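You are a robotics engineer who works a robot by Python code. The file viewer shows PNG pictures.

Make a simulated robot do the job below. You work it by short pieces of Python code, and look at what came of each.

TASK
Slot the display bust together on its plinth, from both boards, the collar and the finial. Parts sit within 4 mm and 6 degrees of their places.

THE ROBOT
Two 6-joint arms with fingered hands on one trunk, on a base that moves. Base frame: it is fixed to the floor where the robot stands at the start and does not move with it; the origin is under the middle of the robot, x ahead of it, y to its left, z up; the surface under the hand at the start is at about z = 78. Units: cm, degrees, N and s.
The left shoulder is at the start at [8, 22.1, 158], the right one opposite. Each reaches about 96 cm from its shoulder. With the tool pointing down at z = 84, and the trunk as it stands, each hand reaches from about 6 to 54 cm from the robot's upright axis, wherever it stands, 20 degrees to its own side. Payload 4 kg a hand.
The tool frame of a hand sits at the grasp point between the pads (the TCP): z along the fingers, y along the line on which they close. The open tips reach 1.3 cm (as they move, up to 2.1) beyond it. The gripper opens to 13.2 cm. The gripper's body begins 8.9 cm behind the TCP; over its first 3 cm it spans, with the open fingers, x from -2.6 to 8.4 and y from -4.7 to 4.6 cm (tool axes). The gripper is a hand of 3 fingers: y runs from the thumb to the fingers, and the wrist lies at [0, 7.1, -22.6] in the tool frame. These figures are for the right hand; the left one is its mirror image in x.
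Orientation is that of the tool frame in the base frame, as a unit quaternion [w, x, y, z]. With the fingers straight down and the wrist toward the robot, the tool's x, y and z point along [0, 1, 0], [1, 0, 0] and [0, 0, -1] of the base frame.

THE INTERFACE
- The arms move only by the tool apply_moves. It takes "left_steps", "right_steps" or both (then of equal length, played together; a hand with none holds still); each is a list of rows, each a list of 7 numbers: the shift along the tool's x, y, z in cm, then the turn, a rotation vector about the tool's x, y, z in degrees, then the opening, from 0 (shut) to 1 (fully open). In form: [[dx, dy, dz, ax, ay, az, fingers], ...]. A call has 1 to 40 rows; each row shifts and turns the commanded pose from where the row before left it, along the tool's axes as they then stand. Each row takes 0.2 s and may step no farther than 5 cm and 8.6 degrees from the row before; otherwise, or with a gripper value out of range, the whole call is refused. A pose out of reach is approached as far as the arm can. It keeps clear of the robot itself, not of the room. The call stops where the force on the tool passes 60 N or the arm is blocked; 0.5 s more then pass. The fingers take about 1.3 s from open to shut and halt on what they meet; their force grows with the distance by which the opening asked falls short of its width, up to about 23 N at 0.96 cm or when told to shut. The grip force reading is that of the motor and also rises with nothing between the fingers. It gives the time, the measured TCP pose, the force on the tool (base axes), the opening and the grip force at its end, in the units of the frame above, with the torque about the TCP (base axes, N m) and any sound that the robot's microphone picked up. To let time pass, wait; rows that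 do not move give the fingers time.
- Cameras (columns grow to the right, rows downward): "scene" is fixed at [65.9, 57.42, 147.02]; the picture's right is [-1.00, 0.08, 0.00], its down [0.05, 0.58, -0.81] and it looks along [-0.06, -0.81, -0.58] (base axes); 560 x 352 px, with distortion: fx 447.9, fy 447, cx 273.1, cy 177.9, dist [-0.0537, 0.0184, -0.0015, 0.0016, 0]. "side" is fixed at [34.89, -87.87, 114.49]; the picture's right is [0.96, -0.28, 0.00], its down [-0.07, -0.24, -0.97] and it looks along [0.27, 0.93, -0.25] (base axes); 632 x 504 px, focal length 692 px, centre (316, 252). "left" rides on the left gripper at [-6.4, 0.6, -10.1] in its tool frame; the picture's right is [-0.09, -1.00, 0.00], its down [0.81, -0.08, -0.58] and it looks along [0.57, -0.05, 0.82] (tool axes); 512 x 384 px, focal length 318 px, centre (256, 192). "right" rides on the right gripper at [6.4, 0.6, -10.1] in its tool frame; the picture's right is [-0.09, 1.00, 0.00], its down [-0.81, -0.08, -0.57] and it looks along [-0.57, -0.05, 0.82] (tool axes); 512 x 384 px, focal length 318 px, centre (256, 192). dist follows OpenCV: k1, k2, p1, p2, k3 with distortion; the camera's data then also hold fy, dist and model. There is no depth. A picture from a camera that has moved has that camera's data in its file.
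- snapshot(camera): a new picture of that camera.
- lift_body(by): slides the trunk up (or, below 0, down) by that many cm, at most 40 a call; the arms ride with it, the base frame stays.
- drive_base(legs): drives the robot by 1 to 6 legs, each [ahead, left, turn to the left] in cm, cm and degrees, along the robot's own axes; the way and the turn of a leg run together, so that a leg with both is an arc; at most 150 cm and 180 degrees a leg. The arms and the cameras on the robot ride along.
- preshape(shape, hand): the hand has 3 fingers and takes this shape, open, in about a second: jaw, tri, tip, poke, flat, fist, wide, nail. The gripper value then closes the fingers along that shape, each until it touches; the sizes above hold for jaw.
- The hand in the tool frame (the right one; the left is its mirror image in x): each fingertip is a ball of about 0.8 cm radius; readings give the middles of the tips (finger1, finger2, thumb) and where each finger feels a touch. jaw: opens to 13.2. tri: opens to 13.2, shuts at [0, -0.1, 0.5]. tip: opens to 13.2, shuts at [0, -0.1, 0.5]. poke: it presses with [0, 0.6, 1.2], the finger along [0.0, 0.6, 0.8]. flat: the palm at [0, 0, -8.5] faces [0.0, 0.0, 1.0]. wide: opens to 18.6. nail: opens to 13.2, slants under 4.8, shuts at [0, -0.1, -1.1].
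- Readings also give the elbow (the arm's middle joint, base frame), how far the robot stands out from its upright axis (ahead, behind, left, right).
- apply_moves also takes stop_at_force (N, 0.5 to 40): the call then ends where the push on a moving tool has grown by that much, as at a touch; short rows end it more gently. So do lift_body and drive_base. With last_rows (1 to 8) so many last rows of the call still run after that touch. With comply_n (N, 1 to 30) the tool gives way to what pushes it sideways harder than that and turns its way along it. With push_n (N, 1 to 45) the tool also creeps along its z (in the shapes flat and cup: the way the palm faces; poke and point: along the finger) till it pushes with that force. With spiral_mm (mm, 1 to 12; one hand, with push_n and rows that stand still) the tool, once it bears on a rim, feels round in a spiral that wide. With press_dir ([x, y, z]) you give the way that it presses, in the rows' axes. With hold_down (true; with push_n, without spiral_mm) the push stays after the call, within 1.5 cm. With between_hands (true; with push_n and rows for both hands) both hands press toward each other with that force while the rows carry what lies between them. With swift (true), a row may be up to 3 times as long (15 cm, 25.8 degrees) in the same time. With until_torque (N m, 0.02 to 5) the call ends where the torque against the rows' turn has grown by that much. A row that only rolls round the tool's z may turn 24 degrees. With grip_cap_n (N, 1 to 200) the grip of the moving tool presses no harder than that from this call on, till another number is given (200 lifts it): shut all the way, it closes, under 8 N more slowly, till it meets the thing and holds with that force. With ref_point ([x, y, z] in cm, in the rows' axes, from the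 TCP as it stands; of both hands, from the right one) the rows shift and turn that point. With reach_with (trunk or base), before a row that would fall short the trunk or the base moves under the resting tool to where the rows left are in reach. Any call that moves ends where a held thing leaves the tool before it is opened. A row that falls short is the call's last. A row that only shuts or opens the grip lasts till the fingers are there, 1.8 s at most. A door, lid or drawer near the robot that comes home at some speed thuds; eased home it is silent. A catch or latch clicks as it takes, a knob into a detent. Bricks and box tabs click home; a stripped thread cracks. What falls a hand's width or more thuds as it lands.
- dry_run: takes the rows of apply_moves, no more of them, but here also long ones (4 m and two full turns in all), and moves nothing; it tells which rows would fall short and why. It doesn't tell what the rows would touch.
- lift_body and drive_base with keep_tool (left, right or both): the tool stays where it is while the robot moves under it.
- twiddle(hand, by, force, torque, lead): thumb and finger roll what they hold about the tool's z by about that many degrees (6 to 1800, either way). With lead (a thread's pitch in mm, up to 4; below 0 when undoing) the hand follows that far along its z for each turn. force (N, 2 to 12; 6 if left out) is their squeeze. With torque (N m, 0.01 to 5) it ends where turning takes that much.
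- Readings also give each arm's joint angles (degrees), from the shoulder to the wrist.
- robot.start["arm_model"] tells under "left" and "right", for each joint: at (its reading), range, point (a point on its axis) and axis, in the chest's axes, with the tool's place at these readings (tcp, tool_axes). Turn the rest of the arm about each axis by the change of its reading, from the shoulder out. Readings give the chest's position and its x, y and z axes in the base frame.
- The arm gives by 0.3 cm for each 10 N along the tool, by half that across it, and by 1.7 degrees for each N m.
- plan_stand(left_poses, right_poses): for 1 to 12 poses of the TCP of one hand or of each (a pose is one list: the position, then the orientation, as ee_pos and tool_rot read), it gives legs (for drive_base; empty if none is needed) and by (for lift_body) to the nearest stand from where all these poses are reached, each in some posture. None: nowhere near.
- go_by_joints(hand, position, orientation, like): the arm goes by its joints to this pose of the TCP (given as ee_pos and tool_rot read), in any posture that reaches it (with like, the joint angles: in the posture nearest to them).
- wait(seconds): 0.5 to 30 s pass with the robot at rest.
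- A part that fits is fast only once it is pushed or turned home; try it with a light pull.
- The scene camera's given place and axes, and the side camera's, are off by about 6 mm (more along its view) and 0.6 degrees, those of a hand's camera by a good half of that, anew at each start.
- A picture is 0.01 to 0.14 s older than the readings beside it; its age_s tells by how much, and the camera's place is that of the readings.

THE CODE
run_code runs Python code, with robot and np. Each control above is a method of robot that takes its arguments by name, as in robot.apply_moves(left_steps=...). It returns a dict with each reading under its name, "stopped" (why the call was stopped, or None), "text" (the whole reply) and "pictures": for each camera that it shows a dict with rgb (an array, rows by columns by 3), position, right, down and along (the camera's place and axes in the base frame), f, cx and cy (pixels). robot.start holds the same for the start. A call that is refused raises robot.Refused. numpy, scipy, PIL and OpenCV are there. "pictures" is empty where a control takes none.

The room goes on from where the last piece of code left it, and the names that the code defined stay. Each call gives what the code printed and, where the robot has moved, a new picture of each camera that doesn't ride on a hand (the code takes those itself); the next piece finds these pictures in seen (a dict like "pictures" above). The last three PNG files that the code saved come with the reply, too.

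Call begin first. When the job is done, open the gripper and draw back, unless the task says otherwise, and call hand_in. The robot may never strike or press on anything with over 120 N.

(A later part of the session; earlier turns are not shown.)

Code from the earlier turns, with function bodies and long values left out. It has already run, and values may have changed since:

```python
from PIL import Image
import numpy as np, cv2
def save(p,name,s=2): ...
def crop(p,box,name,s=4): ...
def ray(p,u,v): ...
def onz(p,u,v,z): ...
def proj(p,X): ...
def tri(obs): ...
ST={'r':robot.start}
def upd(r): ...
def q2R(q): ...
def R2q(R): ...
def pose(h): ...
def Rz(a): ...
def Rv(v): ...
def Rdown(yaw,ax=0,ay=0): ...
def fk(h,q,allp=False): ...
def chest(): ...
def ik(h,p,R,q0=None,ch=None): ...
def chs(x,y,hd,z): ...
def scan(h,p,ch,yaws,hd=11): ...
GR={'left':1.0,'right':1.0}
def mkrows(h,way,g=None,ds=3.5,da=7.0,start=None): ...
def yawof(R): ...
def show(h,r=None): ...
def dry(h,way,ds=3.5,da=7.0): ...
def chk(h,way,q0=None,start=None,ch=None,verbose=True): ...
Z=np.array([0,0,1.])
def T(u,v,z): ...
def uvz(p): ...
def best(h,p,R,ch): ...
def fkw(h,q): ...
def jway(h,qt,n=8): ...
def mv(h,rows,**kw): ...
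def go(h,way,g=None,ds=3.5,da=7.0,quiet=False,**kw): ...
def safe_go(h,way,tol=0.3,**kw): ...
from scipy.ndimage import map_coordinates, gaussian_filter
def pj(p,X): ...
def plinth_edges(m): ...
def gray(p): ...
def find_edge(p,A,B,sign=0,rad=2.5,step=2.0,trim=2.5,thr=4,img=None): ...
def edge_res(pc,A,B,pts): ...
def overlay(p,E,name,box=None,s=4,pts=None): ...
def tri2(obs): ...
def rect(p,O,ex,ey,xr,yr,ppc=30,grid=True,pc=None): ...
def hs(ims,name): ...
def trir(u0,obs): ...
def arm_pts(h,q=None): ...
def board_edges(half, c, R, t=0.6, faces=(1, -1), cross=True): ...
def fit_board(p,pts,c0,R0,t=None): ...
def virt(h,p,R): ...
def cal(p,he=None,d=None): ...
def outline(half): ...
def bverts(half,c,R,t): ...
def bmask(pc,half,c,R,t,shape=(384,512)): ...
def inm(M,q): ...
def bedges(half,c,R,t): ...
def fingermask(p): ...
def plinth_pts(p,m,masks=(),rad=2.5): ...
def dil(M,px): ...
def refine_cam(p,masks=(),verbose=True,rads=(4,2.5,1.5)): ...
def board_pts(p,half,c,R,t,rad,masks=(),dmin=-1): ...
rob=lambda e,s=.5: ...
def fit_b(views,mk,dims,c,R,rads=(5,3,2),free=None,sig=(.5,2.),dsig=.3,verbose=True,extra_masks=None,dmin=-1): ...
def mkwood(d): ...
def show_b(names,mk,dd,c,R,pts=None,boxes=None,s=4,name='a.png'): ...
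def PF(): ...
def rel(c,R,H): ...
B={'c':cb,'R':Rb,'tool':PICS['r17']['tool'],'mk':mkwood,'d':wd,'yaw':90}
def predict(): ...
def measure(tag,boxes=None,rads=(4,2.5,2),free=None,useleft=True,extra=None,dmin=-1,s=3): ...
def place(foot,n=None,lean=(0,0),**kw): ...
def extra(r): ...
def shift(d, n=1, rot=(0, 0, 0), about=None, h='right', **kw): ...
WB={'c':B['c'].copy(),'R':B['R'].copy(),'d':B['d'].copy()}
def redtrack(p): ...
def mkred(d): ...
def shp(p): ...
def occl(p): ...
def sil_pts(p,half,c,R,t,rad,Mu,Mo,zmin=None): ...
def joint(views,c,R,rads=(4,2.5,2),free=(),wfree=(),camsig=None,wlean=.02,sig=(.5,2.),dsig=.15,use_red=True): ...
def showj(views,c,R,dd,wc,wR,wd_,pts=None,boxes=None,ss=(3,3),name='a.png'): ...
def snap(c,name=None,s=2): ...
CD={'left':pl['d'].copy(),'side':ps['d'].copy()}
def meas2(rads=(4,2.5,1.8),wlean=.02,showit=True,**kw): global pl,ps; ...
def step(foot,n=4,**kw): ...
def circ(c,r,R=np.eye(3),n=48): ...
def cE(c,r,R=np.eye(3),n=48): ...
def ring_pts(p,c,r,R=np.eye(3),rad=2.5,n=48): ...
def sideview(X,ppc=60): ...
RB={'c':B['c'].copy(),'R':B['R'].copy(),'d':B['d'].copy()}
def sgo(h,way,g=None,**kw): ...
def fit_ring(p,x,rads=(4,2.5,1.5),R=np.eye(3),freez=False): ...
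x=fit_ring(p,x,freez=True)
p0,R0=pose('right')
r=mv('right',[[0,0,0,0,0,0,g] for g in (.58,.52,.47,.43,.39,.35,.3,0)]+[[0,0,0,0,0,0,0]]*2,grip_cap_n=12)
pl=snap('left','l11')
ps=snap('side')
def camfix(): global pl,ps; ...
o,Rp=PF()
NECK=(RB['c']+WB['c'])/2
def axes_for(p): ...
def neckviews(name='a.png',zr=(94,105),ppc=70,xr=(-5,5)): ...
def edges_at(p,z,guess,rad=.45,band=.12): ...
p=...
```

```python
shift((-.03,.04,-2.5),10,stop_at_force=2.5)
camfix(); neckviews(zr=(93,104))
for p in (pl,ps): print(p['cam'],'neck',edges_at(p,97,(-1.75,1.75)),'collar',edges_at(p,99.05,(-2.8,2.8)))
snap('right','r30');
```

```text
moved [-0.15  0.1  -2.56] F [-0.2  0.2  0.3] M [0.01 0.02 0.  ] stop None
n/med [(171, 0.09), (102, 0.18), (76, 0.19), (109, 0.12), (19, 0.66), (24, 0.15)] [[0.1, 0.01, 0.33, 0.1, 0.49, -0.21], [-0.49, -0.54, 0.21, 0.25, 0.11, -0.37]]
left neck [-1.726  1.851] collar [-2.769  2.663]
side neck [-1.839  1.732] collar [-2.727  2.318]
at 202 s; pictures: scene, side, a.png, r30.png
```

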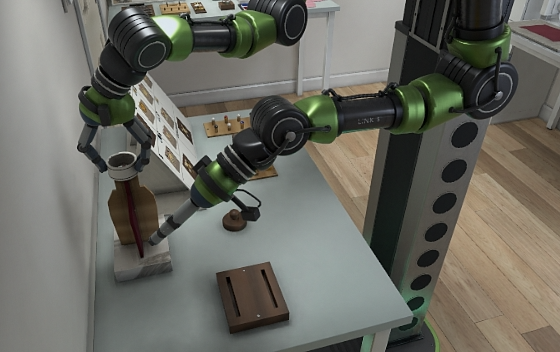

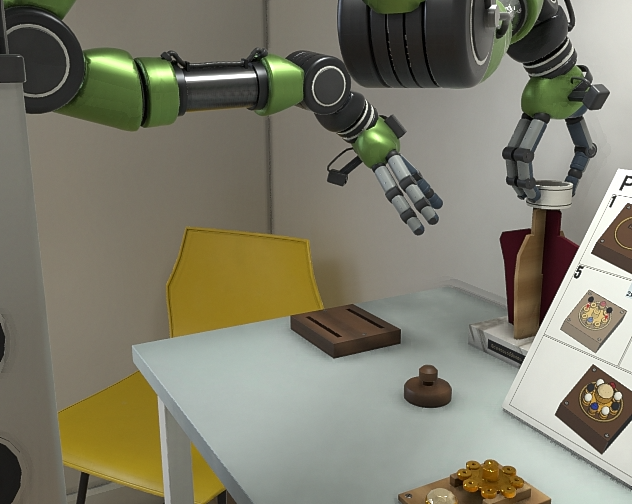

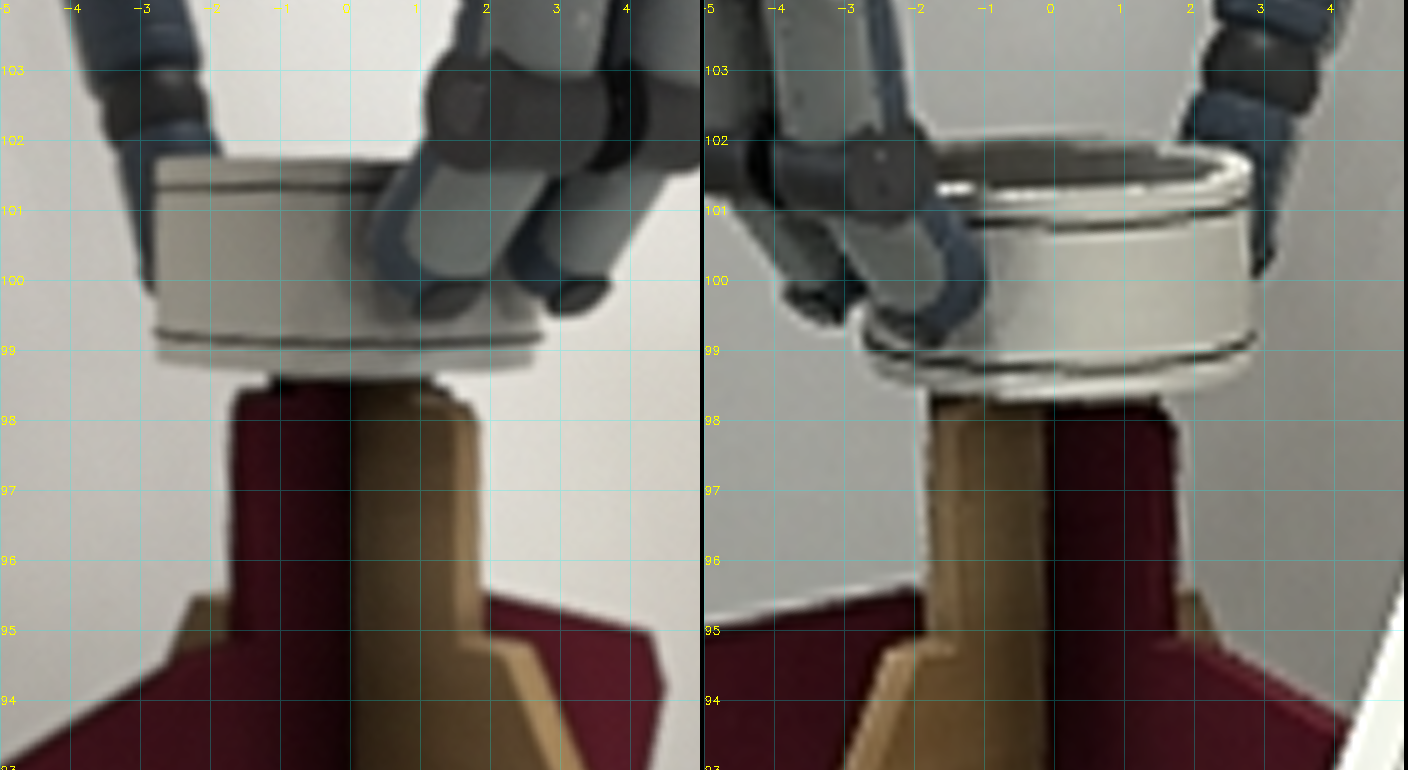

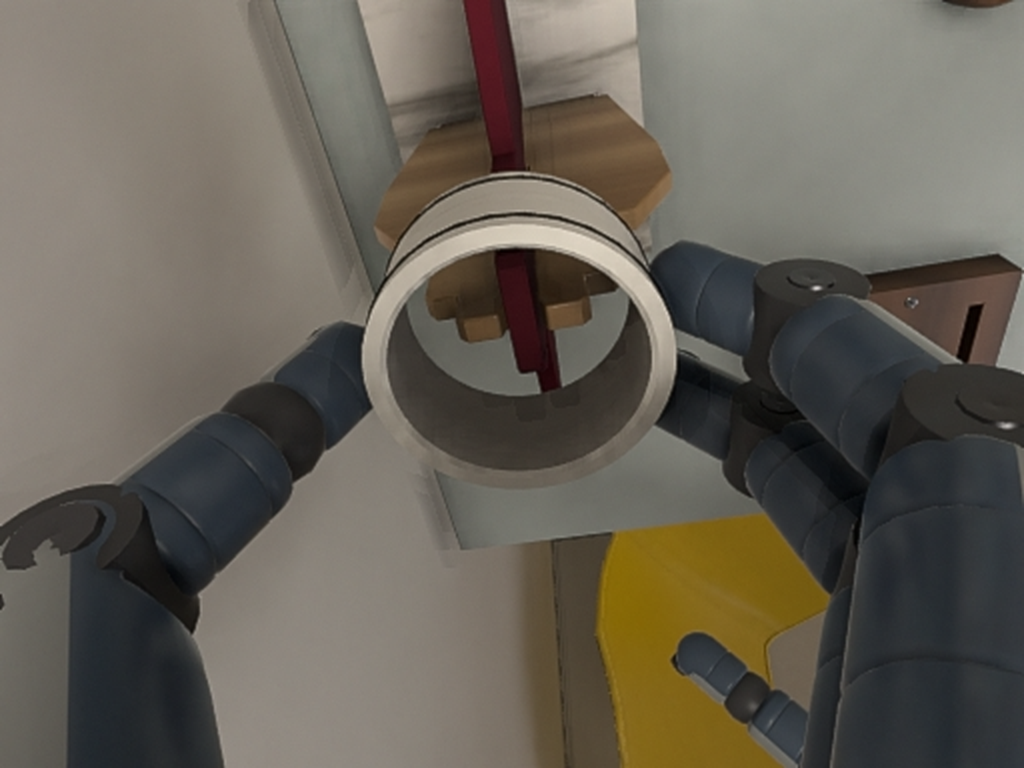

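```python
shift((-.12,.02,-.15),2,stop_at_force=2.5)
r=shift((0,0,-2.6),17,stop_at_force=2.5)
if not r['stopped']: r=shift((0,0,-1.2),12,stop_at_force=3)
r=upd(robot.wait(seconds=.6)); extra(r); show('right')
camfix(); neckviews(zr=(92,103))
snap('right','r31');
```

```text
moved [-0.22 -0.16 -0.07] F [-0.3 -0.  -0.5] M [-0.02  0.04  0.02] stop None
moved [ 0.22 -0.06 -2.43] F [-1.3 -0.1  0.7] M [-0.   -0.01 -0.01] stop None
   ! stopped in row 12 (right hand): the force on the tool changed by as much as was asked; the commanded pose now lies on the row's line, as far along as the tool got
moved [-0.09  0.05 -1.1 ] F [ 0.5 -0.3 -0.2] M [-0.02  0.05  0.01] stop stopped in row 12 (right hand): the force on the tool changed by as much as was asked; the commanded pose now lies on the row's line, as far along as the tool got
   ! right_mean force: [0.1, 0.01, 0.57]
right p [ 88.27 -12.6   97.11] yaw -173.2 z [-0.001 -0.001 -1.   ] F [-0.1, 0.0, 0.6] M [0.02, 0.02, 0.0] w 4.86 gf 12.1 q [-34.9, 20.3, 0.0, 77.7, -26.5, -67.5, -136.9] stop None
n/med [(127, 0.14), (78, 0.22), (66, 0.4), (75, 0.1), (12, 0.35), (25, 0.13)] [[0.17, 0.05, 0.36, 0.13, 0.62, -0.29], [-0.49, -0.55, 0.21, 0.26, 0.11, -0.38]]
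at 210 s; pictures: scene, side, a.png, r31.png
```

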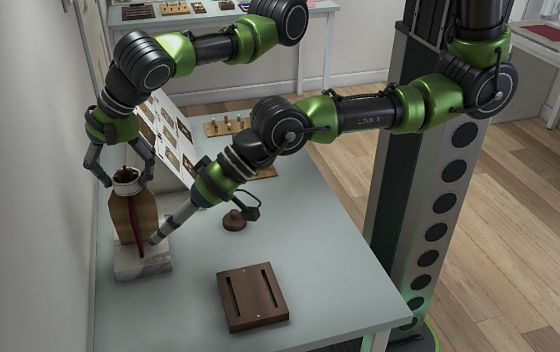

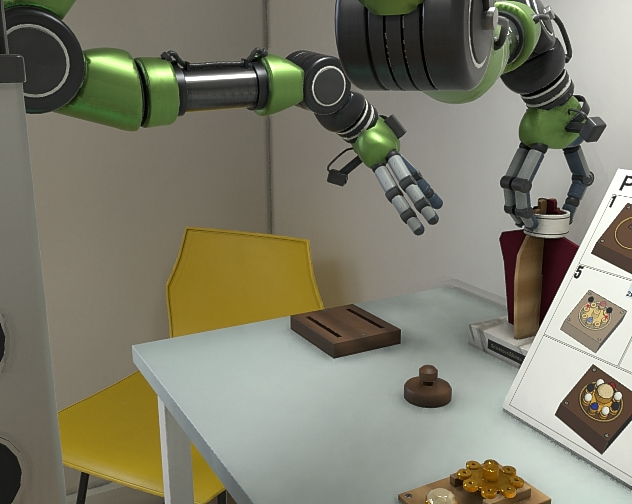

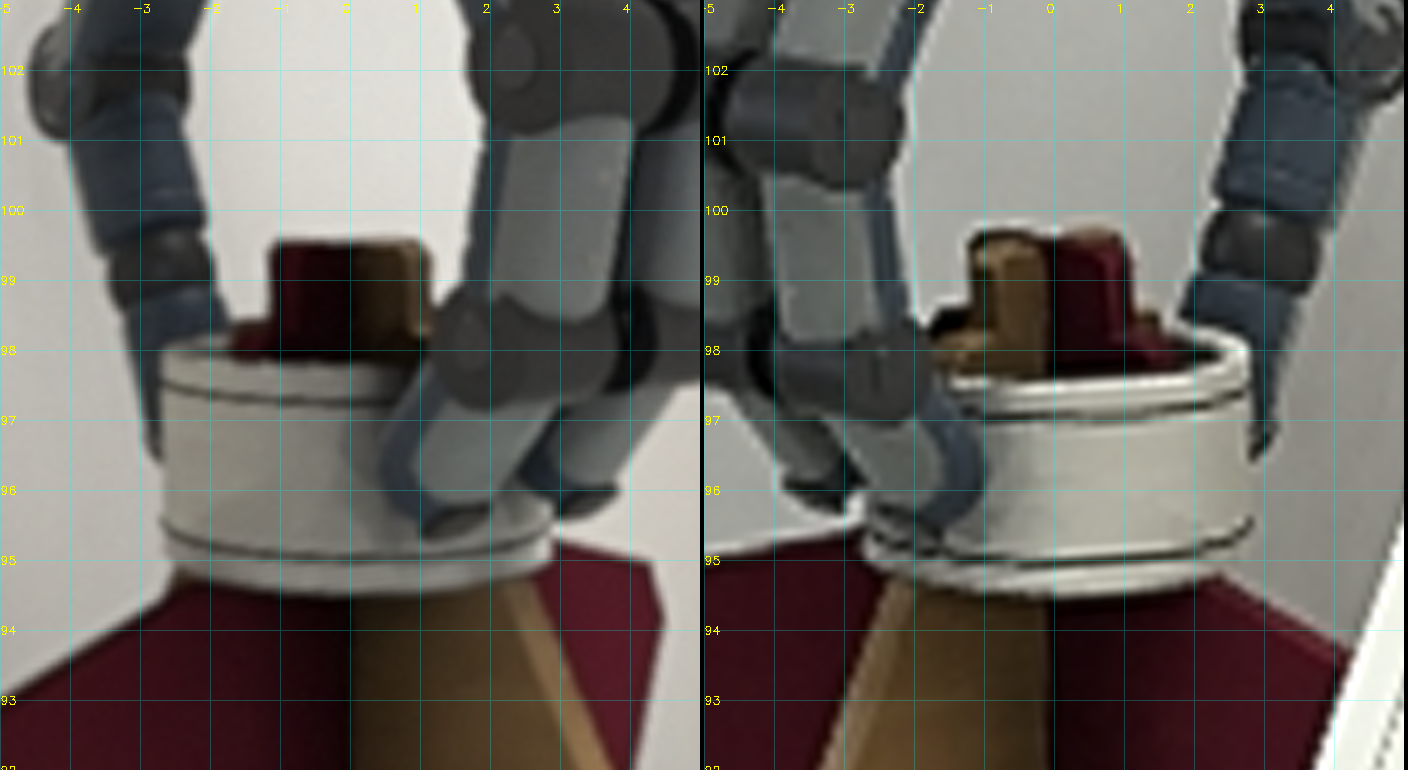

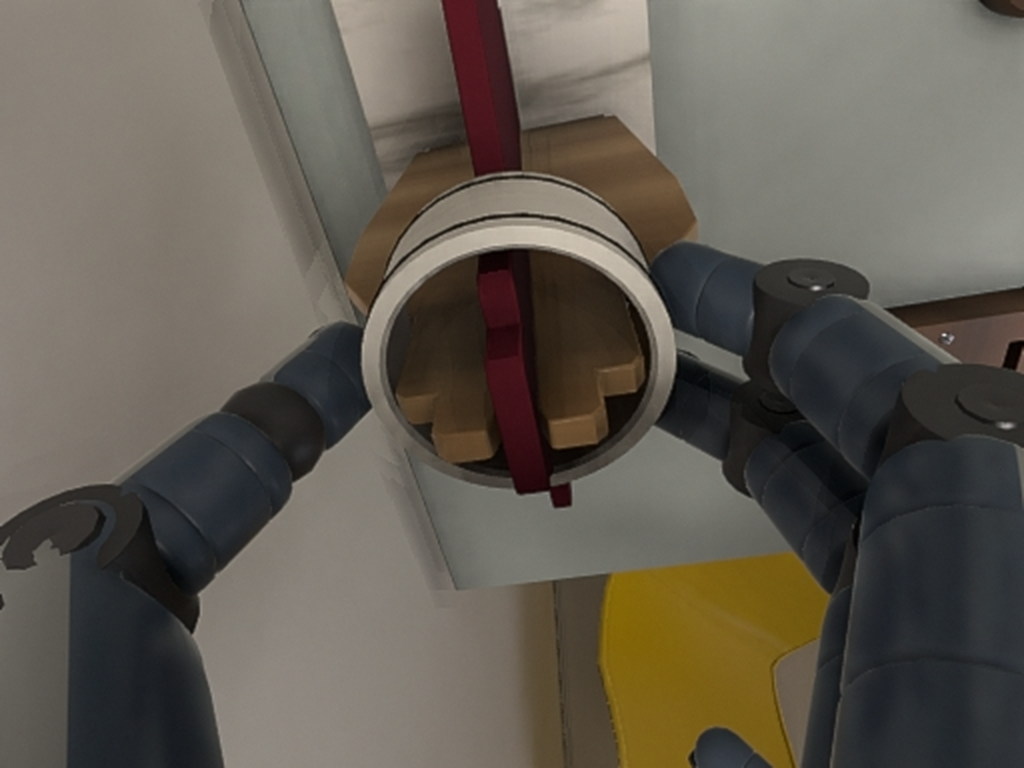

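```python
r=mv('right',[[0,0,0,0,0,0,g] for g in (.38,.42,.47,.53,.6,.6)]); GR['right']=.6
show('right')
p0,R0=pose('right')
go('right',[(p0+Z*7,R0)],ds=1.0,stop_at_force=4)
fxy=T(63.25,-33.35,0)
sgo('right',[(T(72,-34,104),Rdown(185)),(T(63,-35,97),Rdown(182)),(fxy+Z*86,Rdown(182))],g=.65)
p=snap('right','r32')
overlay(p,cE(fxy+Z*78.15,2.85)+cE(fxy+Z*79.6,2.85)+cE(fxy+Z*81.4,1.1),'a.png',s=5);
```

```text
! right_mean force: [0.1, 0.13, 0.09]
right p [ 88.27 -12.59  97.1 ] yaw -173.2 z [-0.001 -0.001 -1.   ] F [-0.7, 0.8, -0.3] M [0.03, -0.02, 0.03] w 7.83 gf 0.0 q [-34.9, 20.3, 0.0, 77.7, -26.5, -67.4, -136.9] stop None
right p [ 88.16 -12.41 104.13] yaw -173.4 z [ 0. -0. -1.] F [0.7, 0.4, -0.1] M [-0.02, 0.01, -0.01] w 7.84 gf 0.1 q [-35.0, 21.6, 0.0, 87.4, -25.0, -77.4, -141.7] stop None
   err [-0.11  0.18  0.03] [ 0.086 -0.076 -0.162]
right p [ 68.69 -19.97  86.1 ] yaw -177.7 z [ 0.001 -0.001 -1.   ] F [-0.2, -0.4, 0.8] M [-0.01, -0.02, -0.01] w 8.54 gf 0.0 q [-50.8, -5.9, 0.0, 91.8, -37.1, -67.9, -111.2] stop None
   err [ 0.026 -0.019  0.1  ] [-0.08  -0.082  0.269]
at 218 s; pictures: scene, side, r32.png, a.png
```

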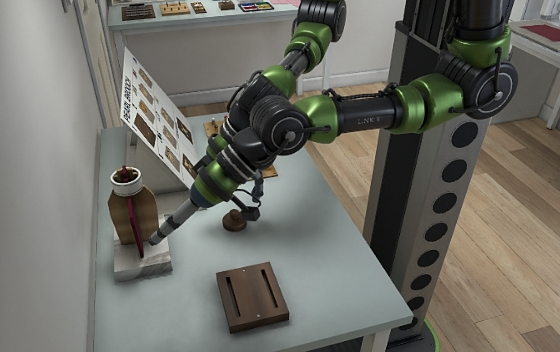

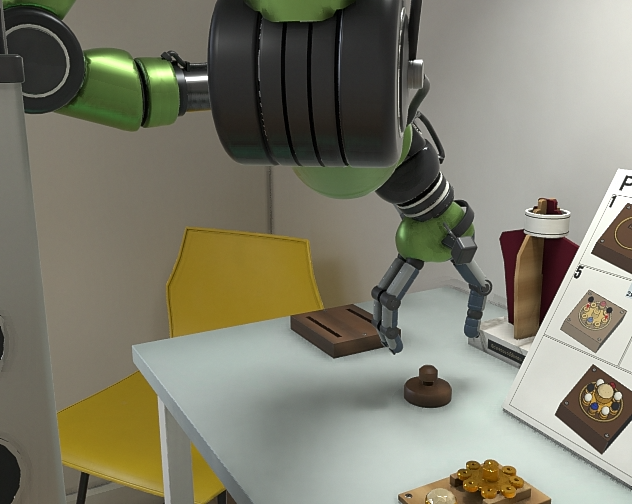

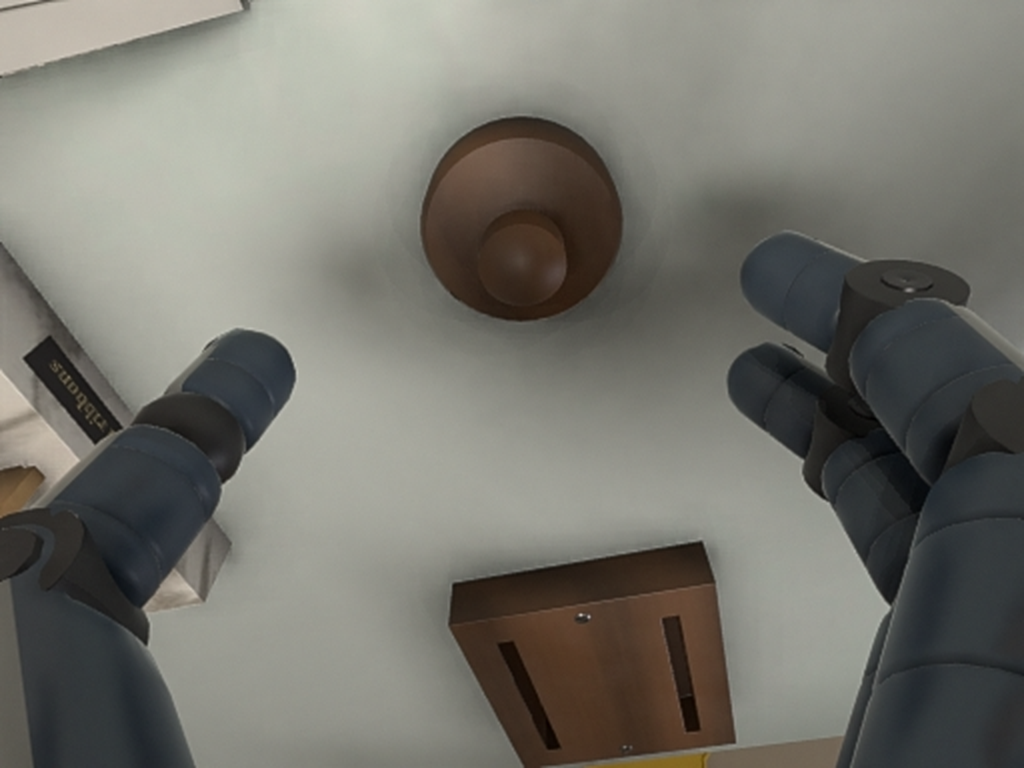

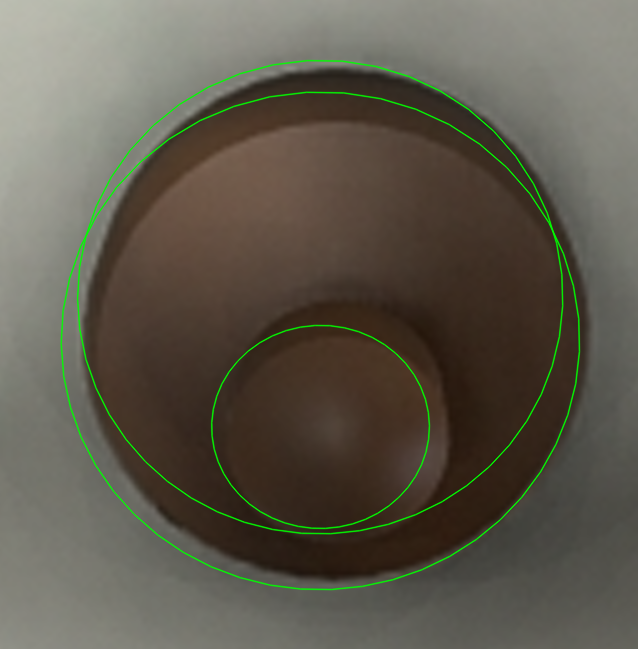

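```python
print(ST['r']['right_fingertips'])
mv('right',[[-.03,0.06,.9,0,0,0,.56]]*2+[[0,0,.8,0,0,0,.56]]*4,stop_at_force=3); GR['right']=.56; show('right'); print(ST['r']['right_fingertips'])
r=mv('right',[[0,0,.1,0,0,0,.56]]*20,stop_at_force=2); show('right')
p=snap('right','r33'); crop(snap('side'),(370,320,490,420),'a.png',8)
```

```text
[[1.12, 5.08, 0.53], [-1.21, 5.07, 0.49], [0.01, -5.18, 0.44]]
right p [ 68.71 -20.18  81.08] yaw -177.7 z [ 0.001 -0.001 -1.   ] F [0.2, -0.8, 1.1] M [0.0, -0.03, 0.01] w 7.38 gf 0.1 q [-50.9, -4.1, 0.0, 81.1, -39.8, -61.0, -105.0] stop None
[[1.22, 4.52, 0.47], [-1.16, 4.52, 0.57], [0.0, -4.66, 0.46]]
   ! stopped in row 19 (right hand): the force on the tool changed by as much as was asked; the commanded pose now lies on the row's line, as far along as the tool got
right p [ 68.7  -20.15  79.42] yaw -177.7 z [ 0.001 -0.001 -1.   ] F [-0.3, 0.0, 0.2] M [-0.01, 0.03, -0.02] w 7.32 gf 0.0 q [-51.0, -3.1, 0.0, 77.2, -40.8, -58.9, -102.9] stop stopped in row 19 (right hand): the force on the tool changed by as much as was asked; the commanded pose now lies on the row's line, as far along as the tool got
at 225 s; pictures: scene, side, r33.png, a.png
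```

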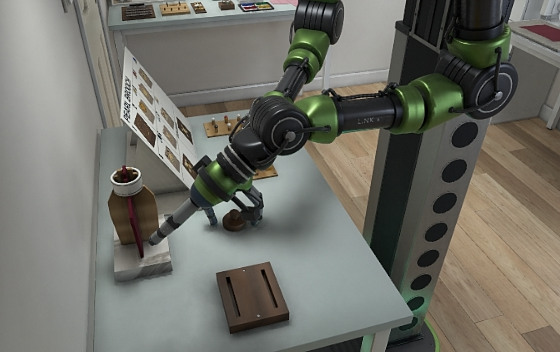

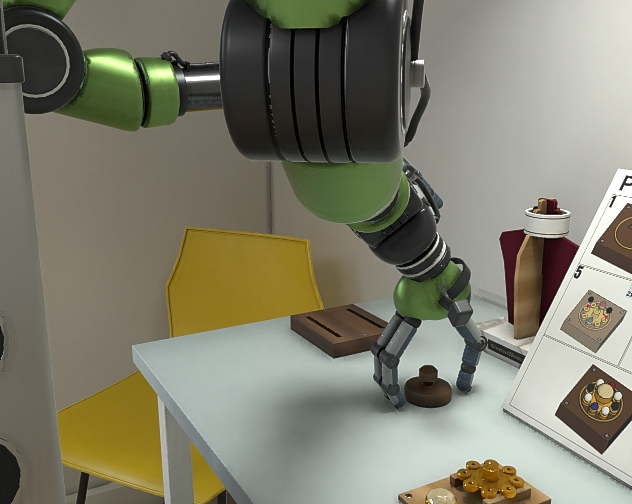

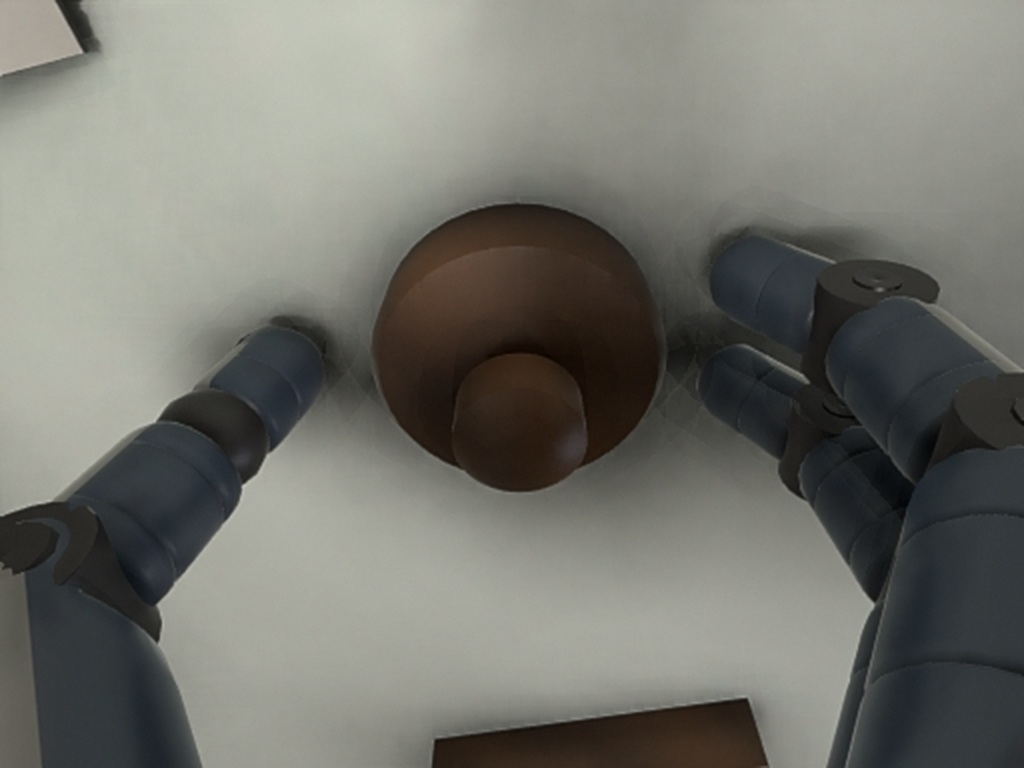

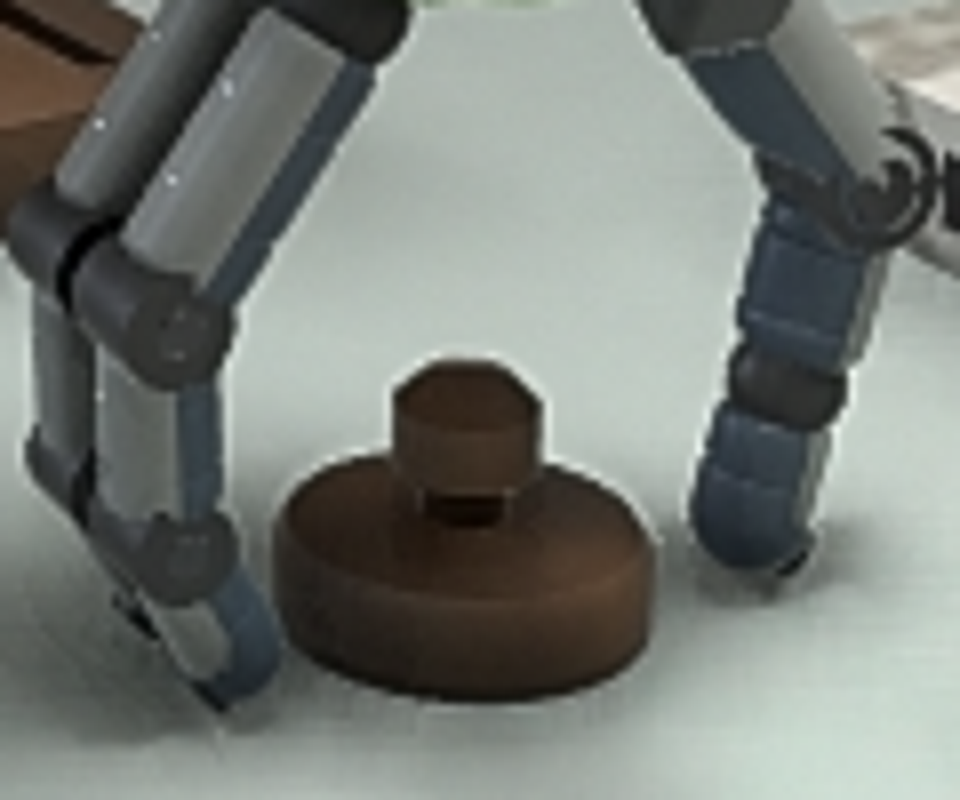

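```python
mv('right',[[0,0,-.15,0,0,0,.56]])
r=mv('right',[[0,0,0,0,0,0,g] for g in (.52,.47,.43,.39,.35,.3,0)]+[[0,0,0,0,0,0,0]]*2,grip_cap_n=12); GR['right']=0
show('right'); print(r['right_fingertips'],r.get('right_touch'))
mv('right',[[0,0,-.6,0,0,0,0]]*6); show('right')
p=snap('right','r34'); crop(snap('side'),(370,290,490,420),'a.png',8)
```

```text
! right_mean force: [-0.03, 0.18, -0.02]
right p [ 68.66 -20.18  79.46] yaw -177.7 z [ 0.001 -0.001 -1.   ] F [-0.4, 0.8, -0.1] M [0.03, 0.02, 0.03] w 5.0 gf 12.7 q [-51.0, -3.2, 0.0, 77.4, -40.8, -59.0, -102.8] stop None
[[1.23, 3.43, 0.5], [-1.19, 3.45, 0.41], [-0.01, -3.11, 0.34]] [[0.88, 2.88, 0.48], [-0.96, 2.85, 0.58], [-0.06, -2.51, 0.33]]
right p [ 68.59 -20.2   83.16] yaw -177.7 z [ 0.003  0.    -1.   ] F [-0.4, 0.3, 0.3] M [0.02, -0.01, 0.01] w 5.0 gf 11.6 q [-51.1, -5.1, 0.0, 85.8, -38.6, -64.0, -107.5] stop None
at 230 s; pictures: scene, side, r34.png, a.png
```

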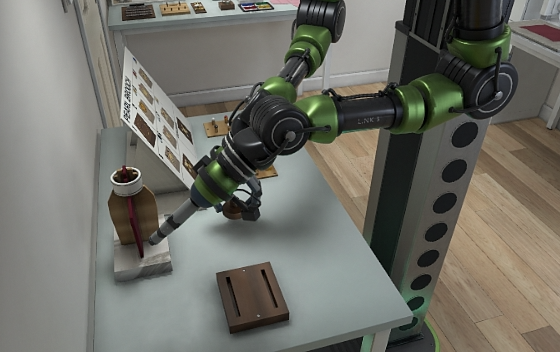

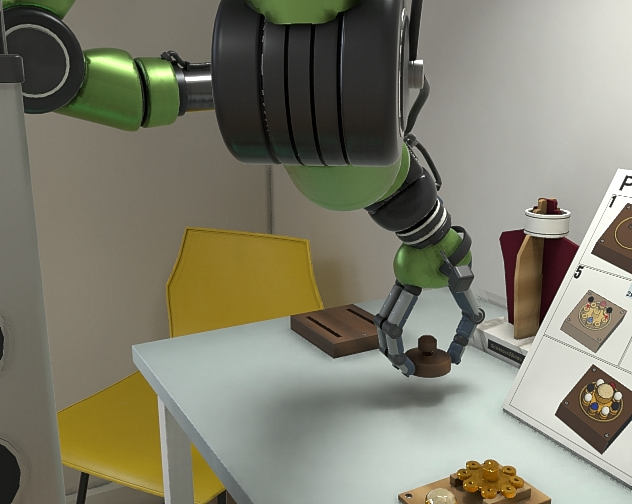

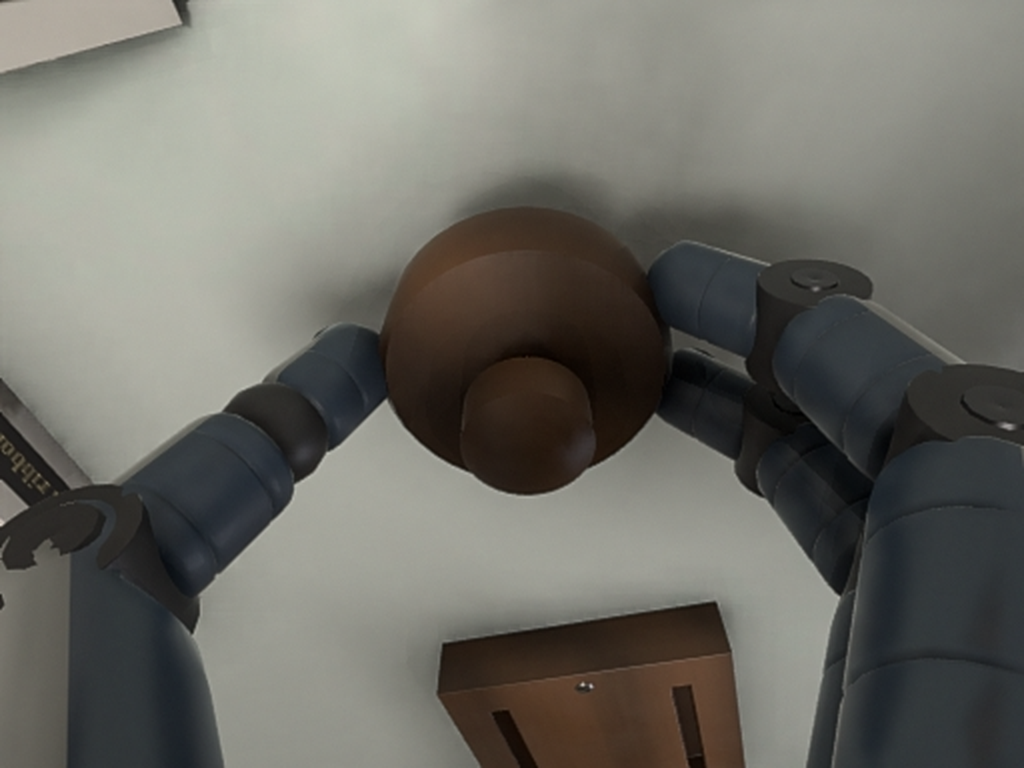

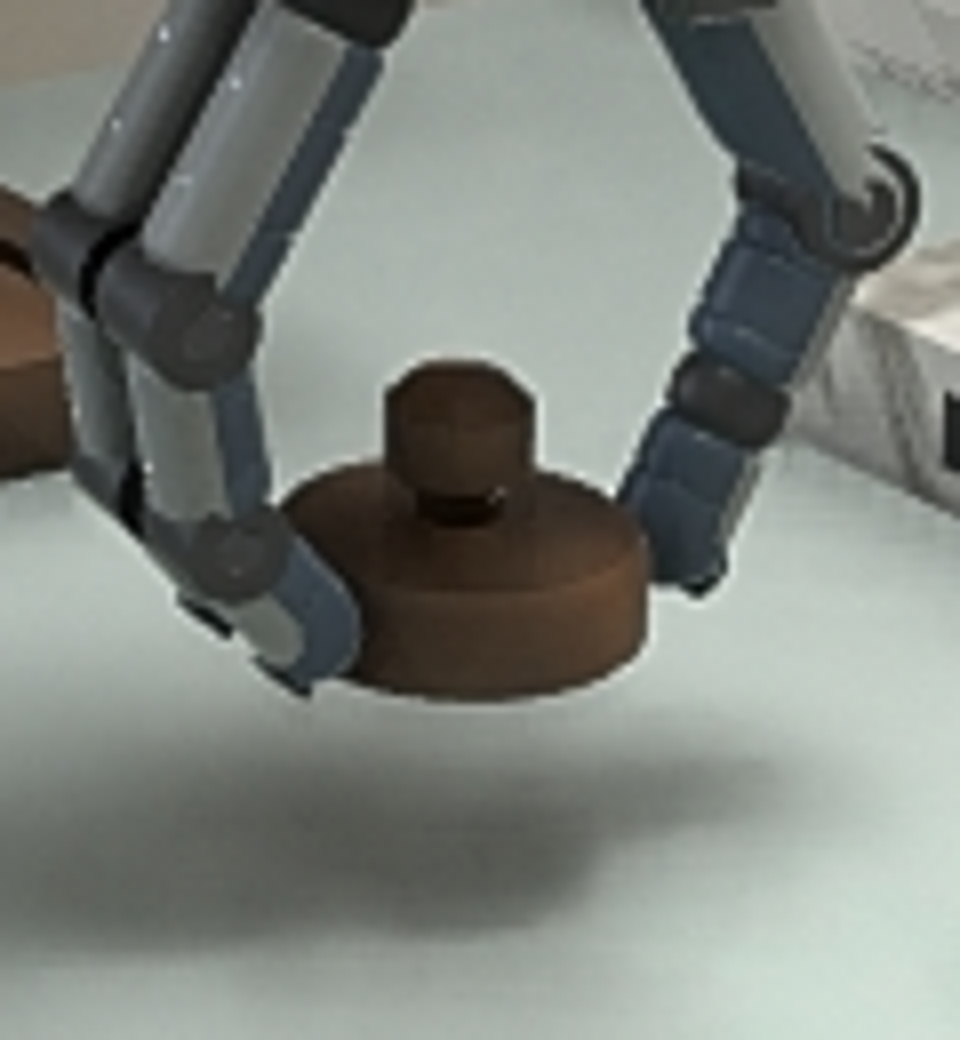

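```python
sgo('right',[(T(63,-35,97),Rdown(182)),(T(70,-34,104),Rdown(185)),(T(76,-29,104.5),Rdown(190,0,-25))],ds=2,da=3)
p=snap('left','l12'); q=pj(cal(p),pose('right')[0])[0].astype(int); print(q)
c_=p['rgb'][max(0,q[1]-60):q[1]+60,q[0]-70:q[0]+70].astype(float); c_=(255*(c_/255)**.55).astype(np.uint8)
Image.fromarray(cv2.resize(c_,None,fx=7,fy=7,interpolation=cv2.INTER_CUBIC)).save('a.png')
```

```text
right p [ 80.42 -13.04 104.52] yaw -169.9 z [-0.074  0.419 -0.905] F [1.0, 0.7, 0.3] M [-0.01, 0.01, -0.01] w 5.01 gf 11.8 q [-30.8, 3.9, 0.0, 108.5, -4.2, -66.4, -138.5] stop None
   err [0.141 0.086 0.02 ] [0.17  0.029 0.058]
[116 338]
at 235 s; pictures: scene, side, l12.png, a.png
```

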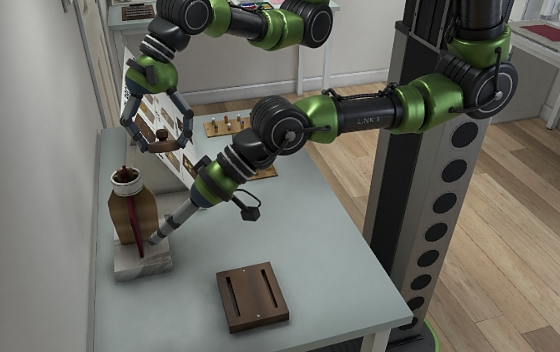

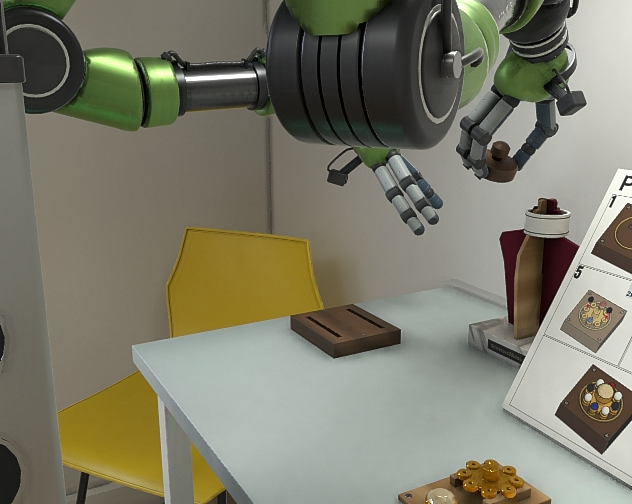

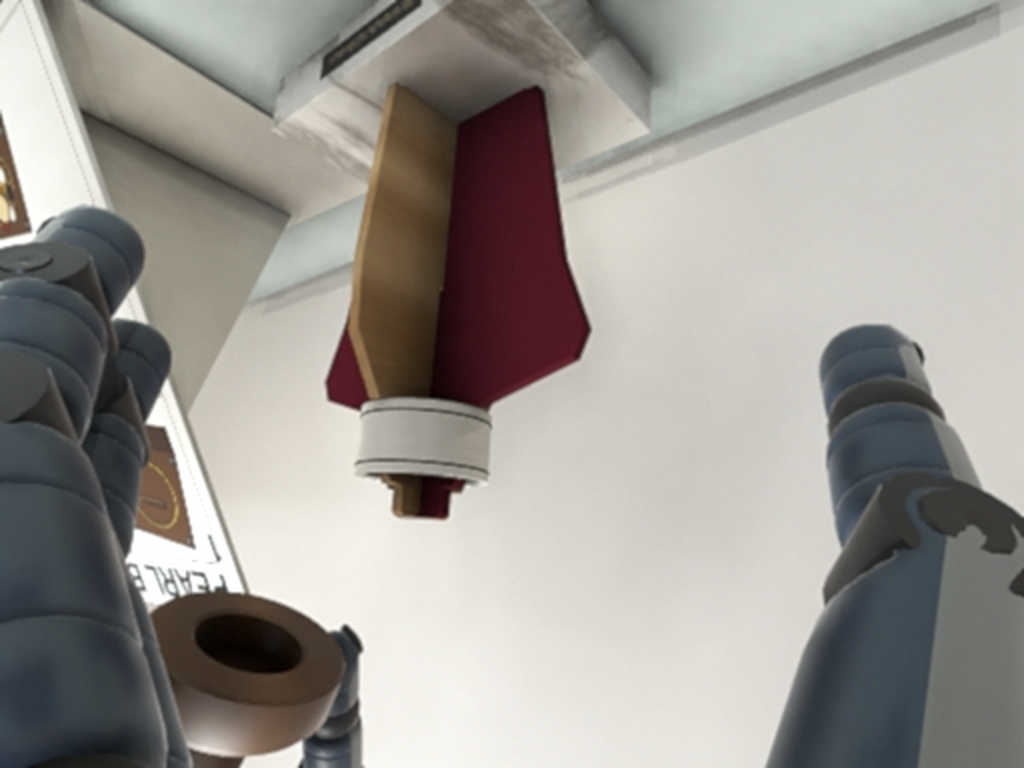

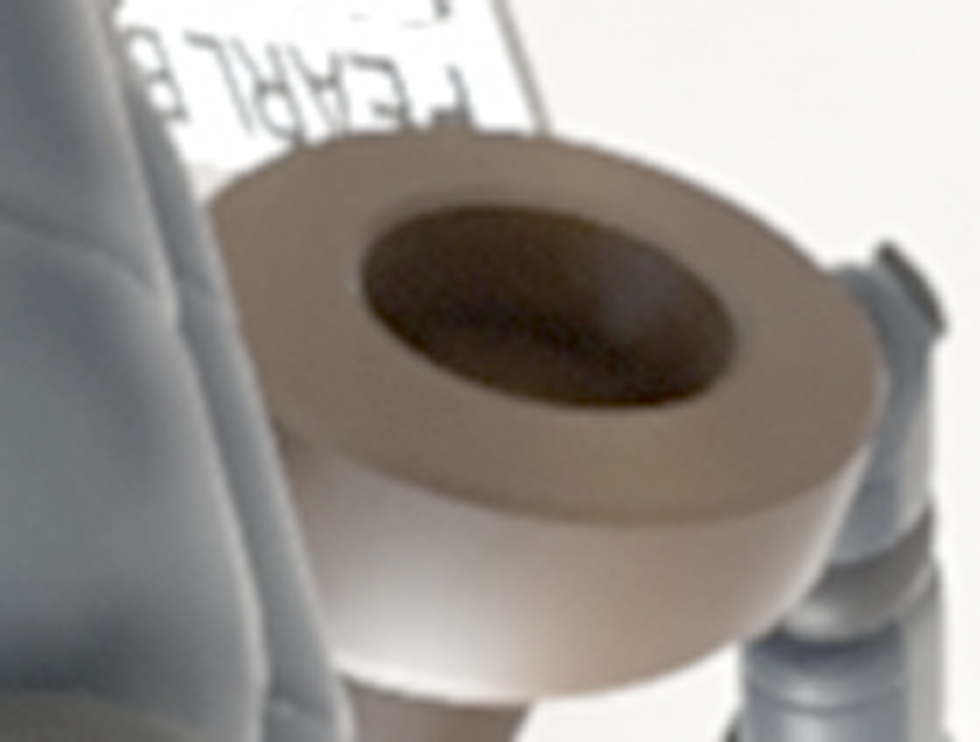

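```python
nx=np.r_[NECK[:2],0]; Rf=Rdown(187); off=Rf@np.array([0,.2,0])
sgo('right',[(T(78,-29.5,104.5),Rdown(187)),(nx-off+Z*104,Rf),(nx-off+Z*102.2,Rf)],ds=1.5,da=3)
camfix(); neckviews(zr=(95,106))
for p in (pl,ps): print(p['cam'],'tip',edges_at(p,99,(-1.15,1.15)),'disc',edges_at(p,101.05,(-2.8,2.8),band=.08),'knob',edges_at(p,103.7,(-1.1,1.1)))
```

```text
right p [ 88.58 -12.6  101.99] yaw -173.0 z [-0.004 -0.004 -1.   ] F [0.0, 0.4, -0.8] M [0.0, 0.03, -0.01] w 4.99 gf 12.3 q [-34.7, 21.5, 0.0, 84.2, -25.1, -74.5, -140.9] stop None
   err [ 0.079 -0.043 -0.21 ] [-0.257  0.228 -0.029]
n/med [(161, 0.15), (95, 0.33), (72, 0.3), (102, 0.11), (17, 0.45), (22, 0.21)] [[0.19, 0.05, 0.36, 0.09, 0.62, -0.34], [-0.49, -0.55, 0.21, 0.25, 0.12, -0.38]]
left tip [-1.147  1.175] disc [-3.161  2.379] knob [-1.396  1.2  ]
side tip [-1.225  1.146] disc [-2.355  2.609] knob [-1.182  0.978]
at 238 s; pictures: scene, side, a.png
```

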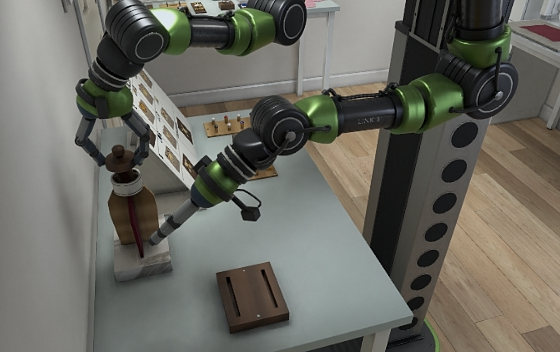

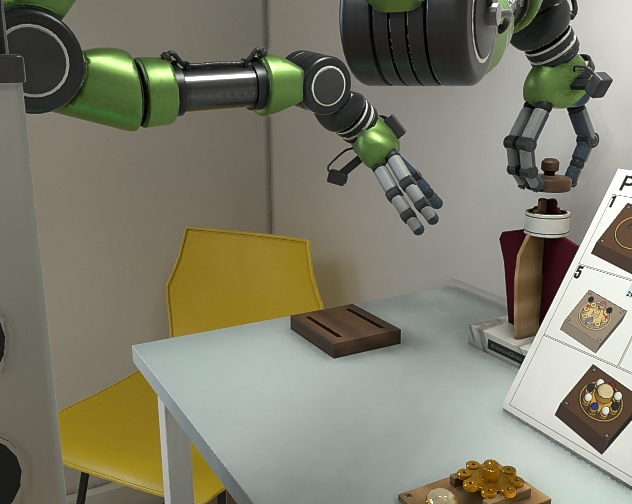

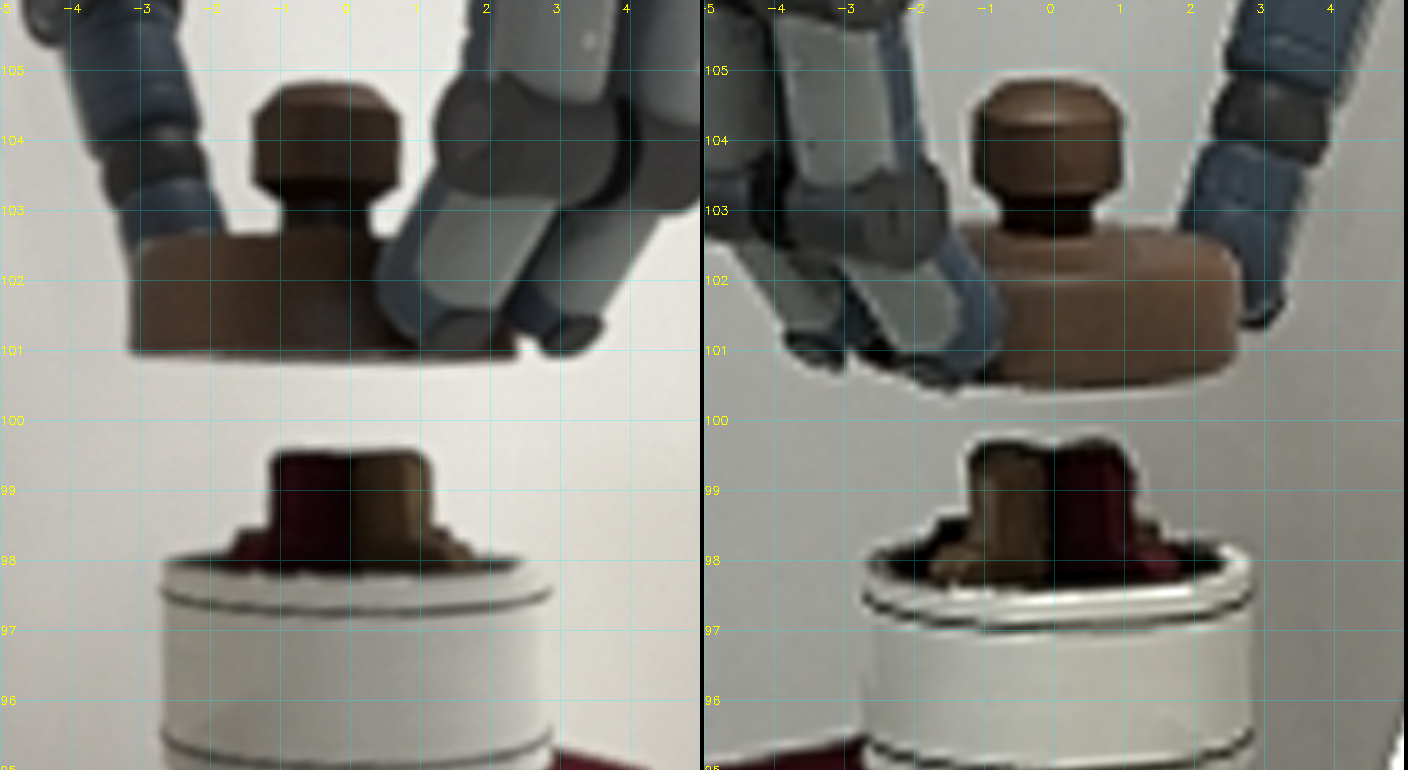

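```python
shift((-.24,-.33,-.95),5,stop_at_force=2.5)
def fin_off(zb):
    camfix(); neckviews(zr=(95,106)); offs=[]
    for p in (pl,ps):
        t=edges_at(p,98.9,(-1.15,1.15),rad=.25); k=edges_at(p,zb+2.9,(-1.08,1.08),rad=.25); d=edges_at(p,zb+.25,(-2.77,2.77),rad=.25,band=.08)
        print(p['cam'],'tip',t,t.mean().round(3),'knob',k,k.mean().round(3),'disc',d,d.mean().round(3))
fin_off(99.93)
```

```text
moved [-0.34 -0.3  -0.87] F [-0.2 -0.1 -0.6] M [-0.02  0.    0.  ] stop None
n/med [(158, 0.13), (87, 0.28), (73, 0.34), (91, 0.1), (14, 0.63), (25, 0.18)] [[0.19, 0.07, 0.37, 0.09, 0.62, -0.35], [-0.49, -0.55, 0.21, 0.26, 0.11, -0.38]]
left tip [-1.151  1.165] 0.007 knob [-1.012  1.081] 0.034 disc [-2.771  2.757] -0.007
side tip [-1.215  1.133] -0.041 knob [-1.108  1.055] -0.027 disc [-2.473  2.691] 0.109
at 240 s; pictures: scene, side, a.png
```

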